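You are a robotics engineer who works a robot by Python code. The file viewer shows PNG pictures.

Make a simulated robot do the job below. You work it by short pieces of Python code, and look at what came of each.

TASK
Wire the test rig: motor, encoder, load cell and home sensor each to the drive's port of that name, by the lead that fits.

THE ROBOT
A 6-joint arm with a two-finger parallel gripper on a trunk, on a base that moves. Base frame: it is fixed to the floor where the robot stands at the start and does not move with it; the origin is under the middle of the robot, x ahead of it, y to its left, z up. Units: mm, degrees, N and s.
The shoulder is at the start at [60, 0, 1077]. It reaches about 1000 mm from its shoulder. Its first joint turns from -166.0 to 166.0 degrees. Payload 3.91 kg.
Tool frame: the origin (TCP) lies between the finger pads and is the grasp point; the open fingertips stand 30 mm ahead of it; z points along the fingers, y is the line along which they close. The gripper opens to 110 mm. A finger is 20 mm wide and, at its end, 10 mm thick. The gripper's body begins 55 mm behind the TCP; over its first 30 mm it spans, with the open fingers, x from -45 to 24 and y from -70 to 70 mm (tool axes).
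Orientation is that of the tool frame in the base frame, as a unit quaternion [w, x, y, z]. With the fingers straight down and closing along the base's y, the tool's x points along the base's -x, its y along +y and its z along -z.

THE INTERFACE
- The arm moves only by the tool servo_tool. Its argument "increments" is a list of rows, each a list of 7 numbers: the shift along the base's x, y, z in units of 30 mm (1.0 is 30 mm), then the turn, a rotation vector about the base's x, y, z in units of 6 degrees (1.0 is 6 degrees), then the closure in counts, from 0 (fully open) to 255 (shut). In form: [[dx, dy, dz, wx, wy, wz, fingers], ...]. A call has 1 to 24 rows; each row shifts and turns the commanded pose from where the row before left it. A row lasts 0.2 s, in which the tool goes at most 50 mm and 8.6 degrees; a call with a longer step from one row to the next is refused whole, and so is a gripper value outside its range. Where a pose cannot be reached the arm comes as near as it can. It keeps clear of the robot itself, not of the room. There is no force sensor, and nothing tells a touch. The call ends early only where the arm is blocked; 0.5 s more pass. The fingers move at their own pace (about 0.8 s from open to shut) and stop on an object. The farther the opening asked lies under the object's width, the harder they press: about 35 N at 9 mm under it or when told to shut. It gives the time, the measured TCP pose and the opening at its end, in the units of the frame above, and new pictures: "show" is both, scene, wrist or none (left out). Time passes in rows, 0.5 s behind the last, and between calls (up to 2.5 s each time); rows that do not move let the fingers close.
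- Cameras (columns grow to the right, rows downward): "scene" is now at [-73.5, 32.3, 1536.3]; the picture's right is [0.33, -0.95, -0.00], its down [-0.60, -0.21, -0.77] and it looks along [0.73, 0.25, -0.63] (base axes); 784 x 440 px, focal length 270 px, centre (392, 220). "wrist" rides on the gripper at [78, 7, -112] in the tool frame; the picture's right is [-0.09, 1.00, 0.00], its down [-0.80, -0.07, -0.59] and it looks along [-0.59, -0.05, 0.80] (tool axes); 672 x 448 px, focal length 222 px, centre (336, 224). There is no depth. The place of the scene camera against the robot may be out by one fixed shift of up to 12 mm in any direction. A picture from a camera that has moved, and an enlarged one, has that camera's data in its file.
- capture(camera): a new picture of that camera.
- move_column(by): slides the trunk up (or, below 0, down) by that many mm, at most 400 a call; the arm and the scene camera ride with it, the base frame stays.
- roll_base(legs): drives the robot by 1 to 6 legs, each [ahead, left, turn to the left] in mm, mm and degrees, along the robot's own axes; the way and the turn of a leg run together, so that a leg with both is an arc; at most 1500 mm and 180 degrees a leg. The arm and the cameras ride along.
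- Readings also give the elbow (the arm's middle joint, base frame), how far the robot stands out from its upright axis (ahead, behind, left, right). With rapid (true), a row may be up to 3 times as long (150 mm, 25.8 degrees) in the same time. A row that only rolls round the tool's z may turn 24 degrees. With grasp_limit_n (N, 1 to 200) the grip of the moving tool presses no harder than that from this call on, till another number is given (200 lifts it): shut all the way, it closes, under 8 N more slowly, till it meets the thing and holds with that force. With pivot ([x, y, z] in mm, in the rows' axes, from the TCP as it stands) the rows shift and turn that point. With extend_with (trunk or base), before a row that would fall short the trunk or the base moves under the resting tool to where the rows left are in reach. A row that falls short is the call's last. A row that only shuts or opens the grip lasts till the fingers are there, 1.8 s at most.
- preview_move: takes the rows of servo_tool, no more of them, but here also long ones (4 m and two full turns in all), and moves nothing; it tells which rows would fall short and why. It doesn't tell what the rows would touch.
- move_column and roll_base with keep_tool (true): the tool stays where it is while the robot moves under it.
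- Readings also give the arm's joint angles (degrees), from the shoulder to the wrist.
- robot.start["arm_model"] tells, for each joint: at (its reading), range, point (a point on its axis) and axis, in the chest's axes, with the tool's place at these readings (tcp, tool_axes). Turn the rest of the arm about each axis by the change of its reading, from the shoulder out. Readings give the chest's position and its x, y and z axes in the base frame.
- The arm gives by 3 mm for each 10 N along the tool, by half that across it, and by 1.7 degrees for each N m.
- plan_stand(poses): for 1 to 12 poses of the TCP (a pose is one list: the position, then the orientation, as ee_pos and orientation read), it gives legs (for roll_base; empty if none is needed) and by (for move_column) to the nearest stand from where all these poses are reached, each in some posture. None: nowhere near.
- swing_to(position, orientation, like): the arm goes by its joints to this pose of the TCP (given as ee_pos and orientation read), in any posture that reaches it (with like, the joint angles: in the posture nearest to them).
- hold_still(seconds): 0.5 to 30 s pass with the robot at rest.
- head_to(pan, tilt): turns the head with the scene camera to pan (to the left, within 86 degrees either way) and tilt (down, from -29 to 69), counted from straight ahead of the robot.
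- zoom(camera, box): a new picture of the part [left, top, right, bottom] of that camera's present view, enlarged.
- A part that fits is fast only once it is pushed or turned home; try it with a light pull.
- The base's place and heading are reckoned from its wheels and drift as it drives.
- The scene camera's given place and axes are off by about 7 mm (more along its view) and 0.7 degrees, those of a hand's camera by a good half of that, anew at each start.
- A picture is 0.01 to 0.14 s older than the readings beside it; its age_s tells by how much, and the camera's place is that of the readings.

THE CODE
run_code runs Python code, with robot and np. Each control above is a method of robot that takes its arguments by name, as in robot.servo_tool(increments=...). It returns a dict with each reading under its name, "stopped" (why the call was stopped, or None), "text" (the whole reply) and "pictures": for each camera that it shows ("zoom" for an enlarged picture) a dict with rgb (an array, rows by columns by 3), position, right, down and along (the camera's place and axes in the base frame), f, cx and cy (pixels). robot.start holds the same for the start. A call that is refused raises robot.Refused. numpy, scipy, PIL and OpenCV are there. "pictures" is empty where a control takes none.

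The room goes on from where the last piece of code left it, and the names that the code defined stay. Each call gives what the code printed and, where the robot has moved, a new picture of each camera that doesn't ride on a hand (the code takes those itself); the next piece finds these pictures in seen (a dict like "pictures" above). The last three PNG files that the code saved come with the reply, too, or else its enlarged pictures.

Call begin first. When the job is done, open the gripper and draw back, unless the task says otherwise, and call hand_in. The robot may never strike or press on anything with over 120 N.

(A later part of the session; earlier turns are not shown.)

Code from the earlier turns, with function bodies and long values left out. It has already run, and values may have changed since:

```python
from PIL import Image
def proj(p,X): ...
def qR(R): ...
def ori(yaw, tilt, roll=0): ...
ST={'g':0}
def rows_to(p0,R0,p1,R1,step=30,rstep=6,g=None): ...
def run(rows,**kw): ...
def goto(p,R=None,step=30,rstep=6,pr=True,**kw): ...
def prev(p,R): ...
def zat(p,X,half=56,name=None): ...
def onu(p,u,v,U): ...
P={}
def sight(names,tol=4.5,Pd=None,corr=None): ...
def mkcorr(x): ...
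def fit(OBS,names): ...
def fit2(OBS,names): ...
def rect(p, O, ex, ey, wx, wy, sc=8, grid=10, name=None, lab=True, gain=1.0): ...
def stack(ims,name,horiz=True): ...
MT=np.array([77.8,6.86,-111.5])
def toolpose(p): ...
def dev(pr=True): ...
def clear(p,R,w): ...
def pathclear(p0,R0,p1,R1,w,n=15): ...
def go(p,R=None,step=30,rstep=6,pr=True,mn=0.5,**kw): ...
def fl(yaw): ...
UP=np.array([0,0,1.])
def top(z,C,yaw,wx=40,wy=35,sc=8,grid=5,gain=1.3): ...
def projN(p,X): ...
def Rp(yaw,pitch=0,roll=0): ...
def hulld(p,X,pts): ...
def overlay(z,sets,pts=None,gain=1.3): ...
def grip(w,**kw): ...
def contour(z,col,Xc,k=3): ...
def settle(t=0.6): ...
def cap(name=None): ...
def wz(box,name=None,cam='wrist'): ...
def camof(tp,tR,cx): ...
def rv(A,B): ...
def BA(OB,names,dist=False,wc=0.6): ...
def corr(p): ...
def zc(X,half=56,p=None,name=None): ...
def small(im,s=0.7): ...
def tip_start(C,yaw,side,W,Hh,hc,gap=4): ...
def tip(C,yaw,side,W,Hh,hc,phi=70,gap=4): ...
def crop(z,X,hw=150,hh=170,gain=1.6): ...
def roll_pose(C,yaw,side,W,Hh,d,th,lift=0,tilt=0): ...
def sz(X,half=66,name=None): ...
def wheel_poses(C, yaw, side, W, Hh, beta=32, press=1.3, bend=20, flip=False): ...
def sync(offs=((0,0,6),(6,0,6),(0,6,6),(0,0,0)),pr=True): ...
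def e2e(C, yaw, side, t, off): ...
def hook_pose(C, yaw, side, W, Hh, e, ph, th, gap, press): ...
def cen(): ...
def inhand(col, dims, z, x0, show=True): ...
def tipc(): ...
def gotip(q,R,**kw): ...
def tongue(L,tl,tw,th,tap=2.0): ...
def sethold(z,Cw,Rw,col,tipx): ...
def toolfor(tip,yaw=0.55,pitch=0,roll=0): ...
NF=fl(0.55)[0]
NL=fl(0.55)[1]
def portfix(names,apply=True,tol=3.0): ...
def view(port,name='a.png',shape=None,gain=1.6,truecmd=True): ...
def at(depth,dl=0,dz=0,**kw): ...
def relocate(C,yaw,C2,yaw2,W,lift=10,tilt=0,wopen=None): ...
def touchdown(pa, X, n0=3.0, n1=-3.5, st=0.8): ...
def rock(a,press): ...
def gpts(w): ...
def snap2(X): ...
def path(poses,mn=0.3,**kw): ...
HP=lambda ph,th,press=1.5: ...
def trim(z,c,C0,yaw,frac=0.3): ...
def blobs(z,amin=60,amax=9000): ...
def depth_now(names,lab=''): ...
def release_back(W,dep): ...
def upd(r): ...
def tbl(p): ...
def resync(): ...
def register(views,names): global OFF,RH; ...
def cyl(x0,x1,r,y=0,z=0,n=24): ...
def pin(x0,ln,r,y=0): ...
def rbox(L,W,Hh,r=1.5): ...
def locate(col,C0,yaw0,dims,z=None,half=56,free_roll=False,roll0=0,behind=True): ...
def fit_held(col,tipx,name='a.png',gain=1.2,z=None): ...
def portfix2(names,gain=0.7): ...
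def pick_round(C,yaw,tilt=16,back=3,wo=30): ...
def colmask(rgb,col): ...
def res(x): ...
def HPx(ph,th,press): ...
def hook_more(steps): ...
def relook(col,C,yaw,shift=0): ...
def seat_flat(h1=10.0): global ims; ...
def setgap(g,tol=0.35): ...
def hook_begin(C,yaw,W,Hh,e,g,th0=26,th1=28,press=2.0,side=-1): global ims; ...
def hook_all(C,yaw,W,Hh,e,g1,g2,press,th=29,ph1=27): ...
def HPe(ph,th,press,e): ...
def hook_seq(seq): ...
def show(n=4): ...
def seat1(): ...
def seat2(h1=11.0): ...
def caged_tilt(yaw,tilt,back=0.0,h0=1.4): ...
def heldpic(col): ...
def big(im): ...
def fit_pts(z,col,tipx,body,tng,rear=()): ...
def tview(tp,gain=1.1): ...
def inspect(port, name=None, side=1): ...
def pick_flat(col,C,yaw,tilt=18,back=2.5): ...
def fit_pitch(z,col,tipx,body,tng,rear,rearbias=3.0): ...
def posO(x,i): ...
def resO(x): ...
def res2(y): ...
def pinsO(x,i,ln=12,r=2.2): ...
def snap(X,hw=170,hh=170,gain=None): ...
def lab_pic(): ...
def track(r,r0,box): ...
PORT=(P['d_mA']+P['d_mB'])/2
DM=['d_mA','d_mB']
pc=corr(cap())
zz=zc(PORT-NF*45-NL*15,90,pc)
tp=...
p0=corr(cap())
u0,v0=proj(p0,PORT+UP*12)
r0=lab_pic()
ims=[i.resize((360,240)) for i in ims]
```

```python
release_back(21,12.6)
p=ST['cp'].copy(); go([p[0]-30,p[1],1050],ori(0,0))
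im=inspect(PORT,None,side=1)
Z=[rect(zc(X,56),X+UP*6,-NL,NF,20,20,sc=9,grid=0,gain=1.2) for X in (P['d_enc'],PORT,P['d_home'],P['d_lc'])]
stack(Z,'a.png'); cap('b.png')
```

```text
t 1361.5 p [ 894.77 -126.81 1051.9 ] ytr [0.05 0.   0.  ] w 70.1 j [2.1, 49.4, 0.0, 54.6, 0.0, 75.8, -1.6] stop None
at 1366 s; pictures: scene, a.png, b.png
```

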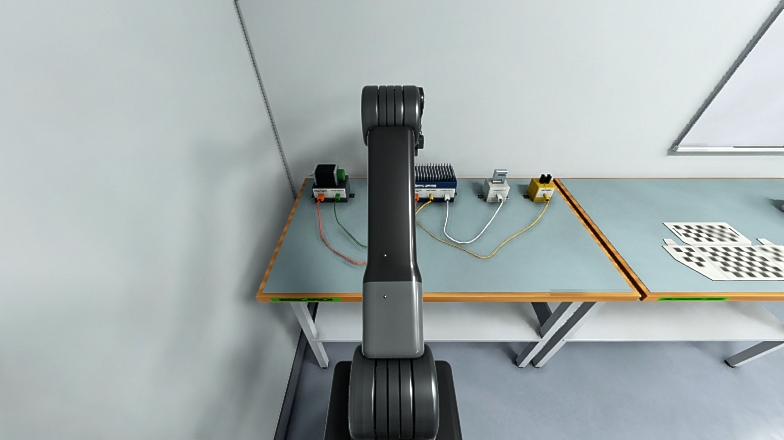

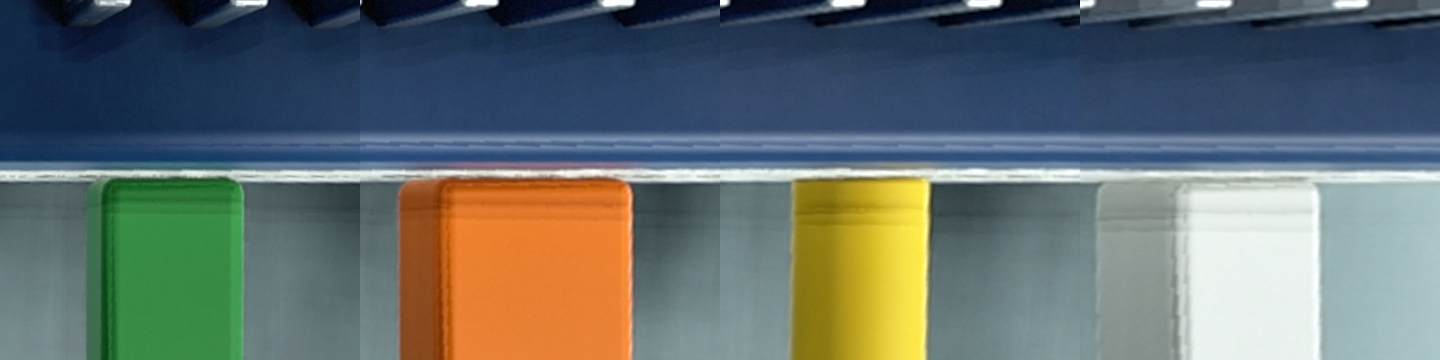

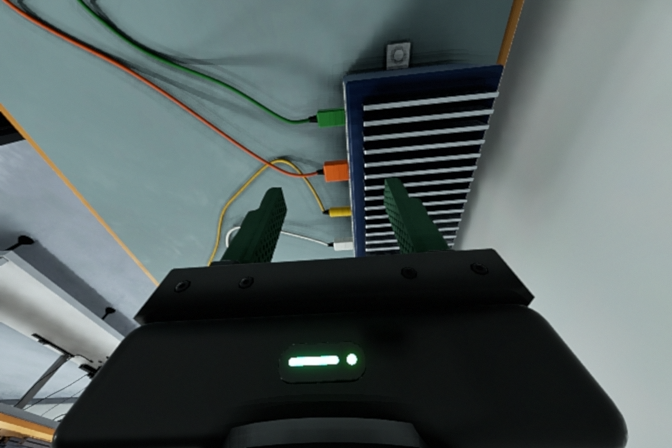

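```python
try:
    X=P['l_lc']; R=ori(-90,0); cam=X-NF*6+UP*275+NL*60; pos=cam-R@MT
    print(pos); 
    go([940,-250,1065],R,pr=False); go(pos,R); settle()
    Z=[rect(zc(X,56),X+UP*6,-NL,NF,22,22,sc=9,grid=0,gain=1.2) for X in (P['l_lc'],P['h_home'])]
    stack(Z,'a.png'); cap('b.png')
except Exception as e: print('err',e)
```

```text
[ 967.66 -463.91 1053.44]
t 1370.2 p [ 955.71 -377.16 1060.9 ] ytr [-89.83  -0.05  -0.15] w 70.1 j [21.5, 74.7, 0.0, 2.9, -0.1, 102.4, 68.9] stop None
at 1371 s; pictures: scene, a.png, b.png
```

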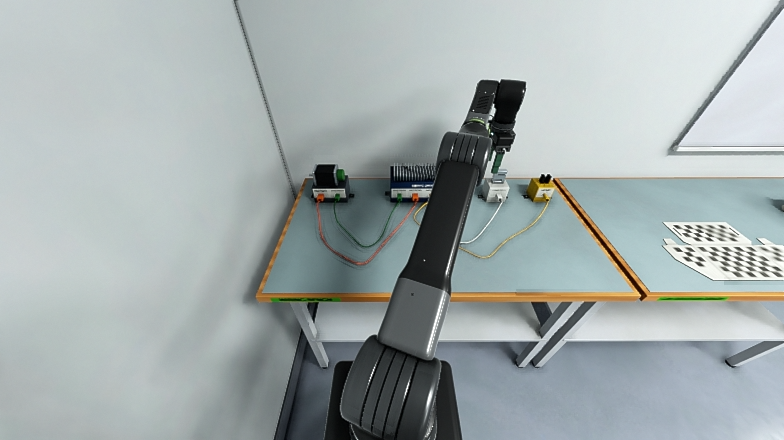

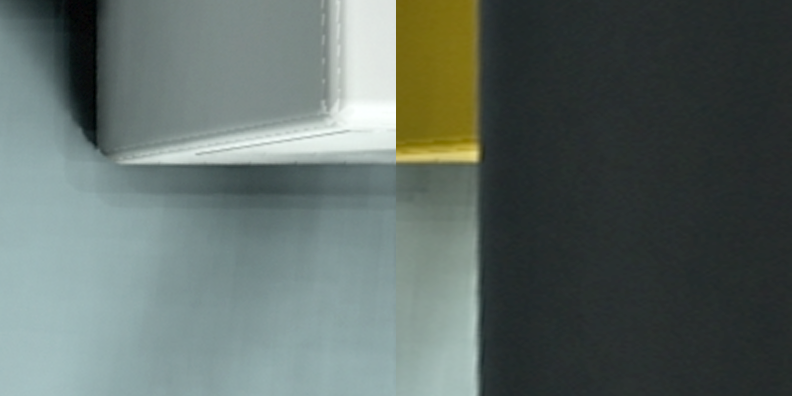

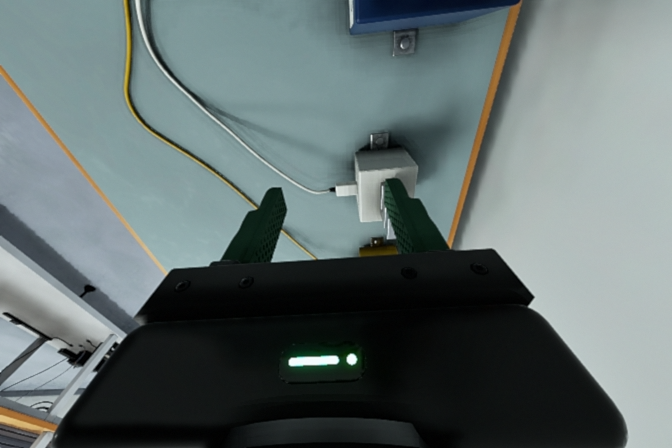

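```python
settle(); a,b=toolpose(cap()); ST['cp']=(a+ST['p'])/2; ST['cR']=b
Z=[rect(zc(P['l_lc'],56),P['l_lc']+UP*6,-NL,NF,22,22,sc=9,grid=0,gain=1.0)]
go([945,-330,1070],ori(-90,0)); 
prev(np.array([950,-370,1070.]),ori(-90,25))
go([955,-370,1070],ori(-90,25)); settle(); a,b=toolpose(cap()); ST['cp']=(a+ST['p'])/2; ST['cR']=b
Z.append(rect(zc(P['h_home'],56),P['h_home'],-NL,NF,33,33,sc=6,grid=0,gain=1.1))
stack(Z,'a.png'); cap('b.png')
```

```text
t 1372.2 p [ 943.67 -329.28 1068.9 ] ytr [-90.44   0.51   0.25] w 70.1 j [18.2, 65.1, 0.0, 21.5, -0.3, 93.1, 72.7] stop None
t 1373.6 p [ 953.26 -372.33 1068.  ] ytr [-90.05  25.22   0.52] w 70.1 j [15.1, 64.6, 0.0, 29.8, -24.7, 79.4, 79.0] stop None
at 1374 s; pictures: scene, a.png, b.png
```

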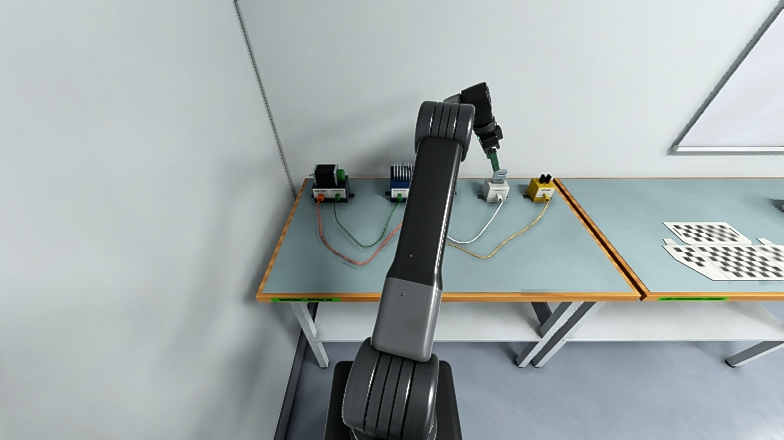

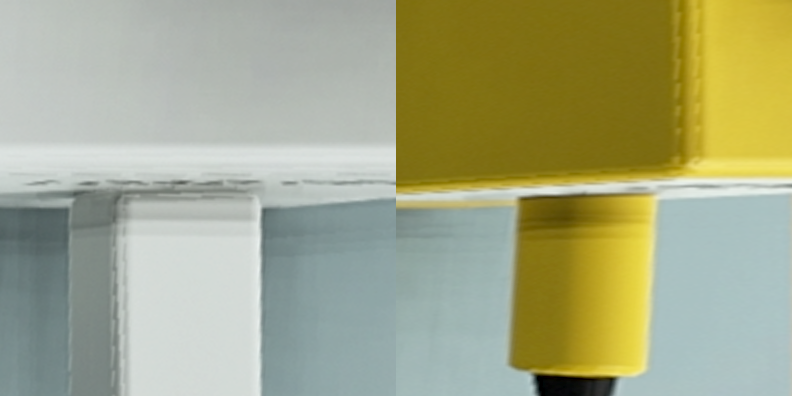

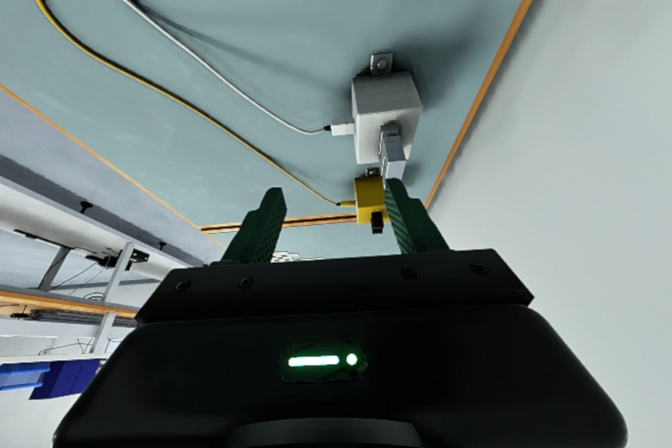

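```python
go([800,-300,1100],ori(-45,0),pr=False); grip(110); go([660,-150,1130],ori(0,15),pr=False); settle(3)
pf=corr(cap()); 
Z=[Image.fromarray(zc(X,70,pf)['rgb']) for X in (np.array([975,200,900.]),np.array([978,-156,900.]),np.array([981,-446,900.]),np.array([982,-626,900.]))]
Z=[i.rotate(180) for i in Z]
stack([stack(Z[:2],'a.png'),stack(Z[2:],'a.png')],'a.png',False)
go([560,-430,1150],ori(-40,0)); settle(2)
r=robot.zoom(camera='scene',box=[270,140,590,320]); Image.fromarray(r['pictures']['zoom']['rgb']).save('b.png')
```

```text
t 1386.3 p [ 560.99 -430.07 1150.5 ] ytr [-40.05   0.    -0.23] w 109.7 j [45.2, 25.9, 0.0, 77.1, -0.2, 76.9, -4.6] stop None
at 1388 s; pictures: scene, a.png, b.png
```

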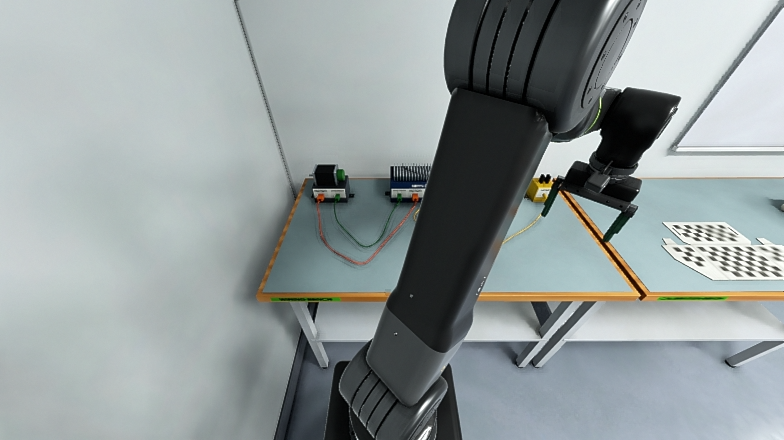

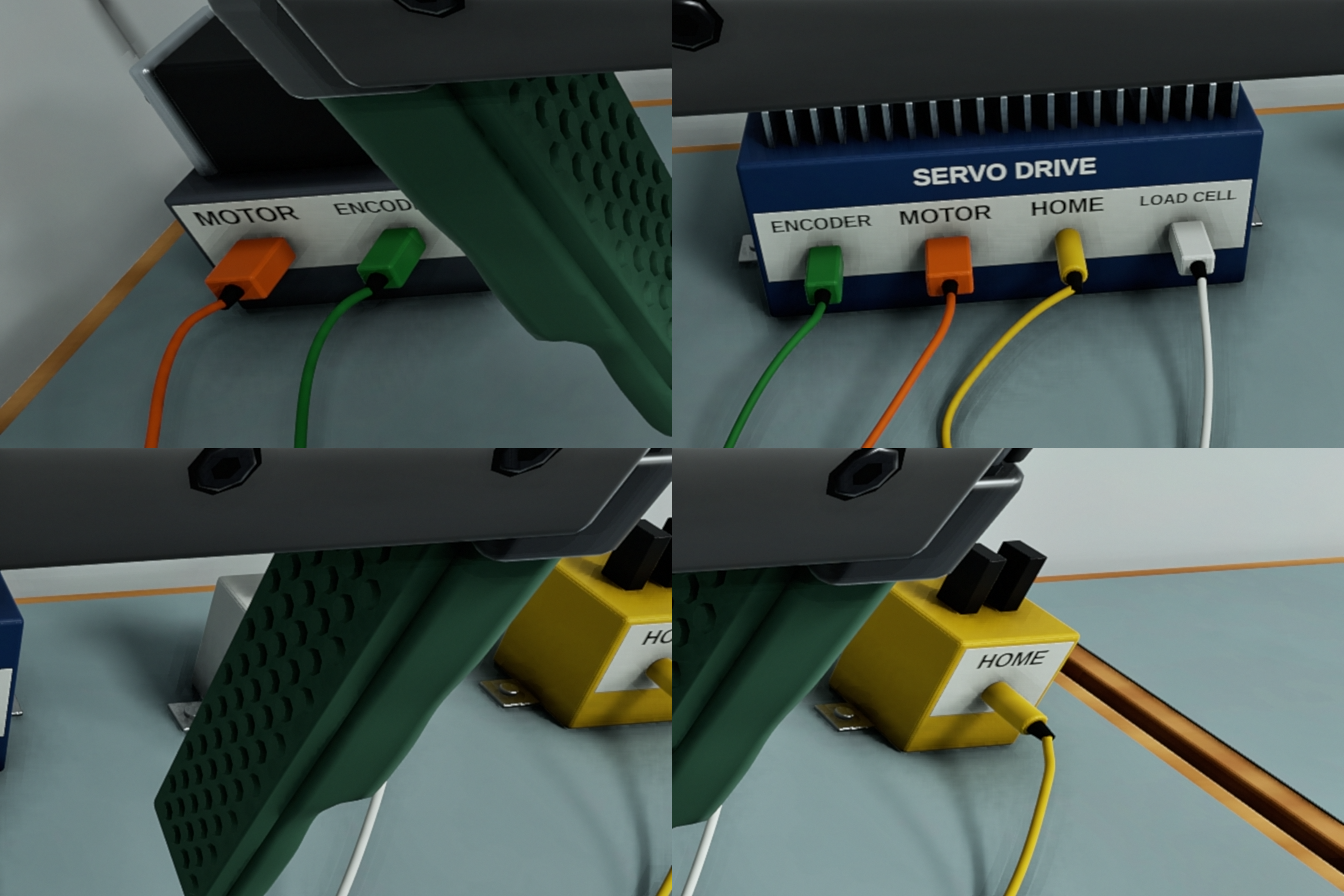

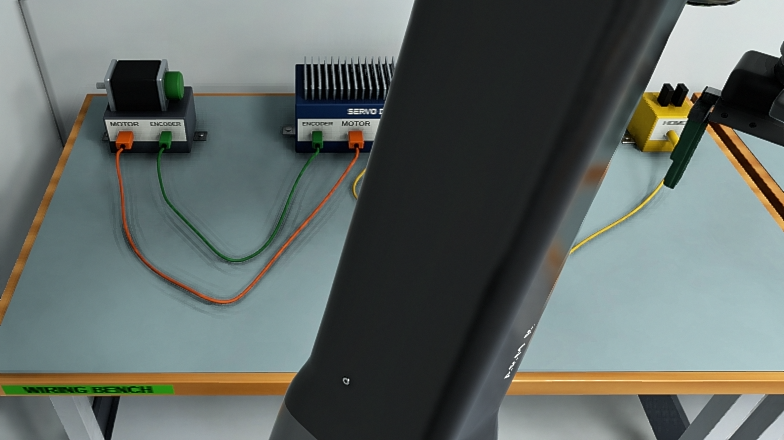

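Request:
hand_in()

```text
Handed in.
```

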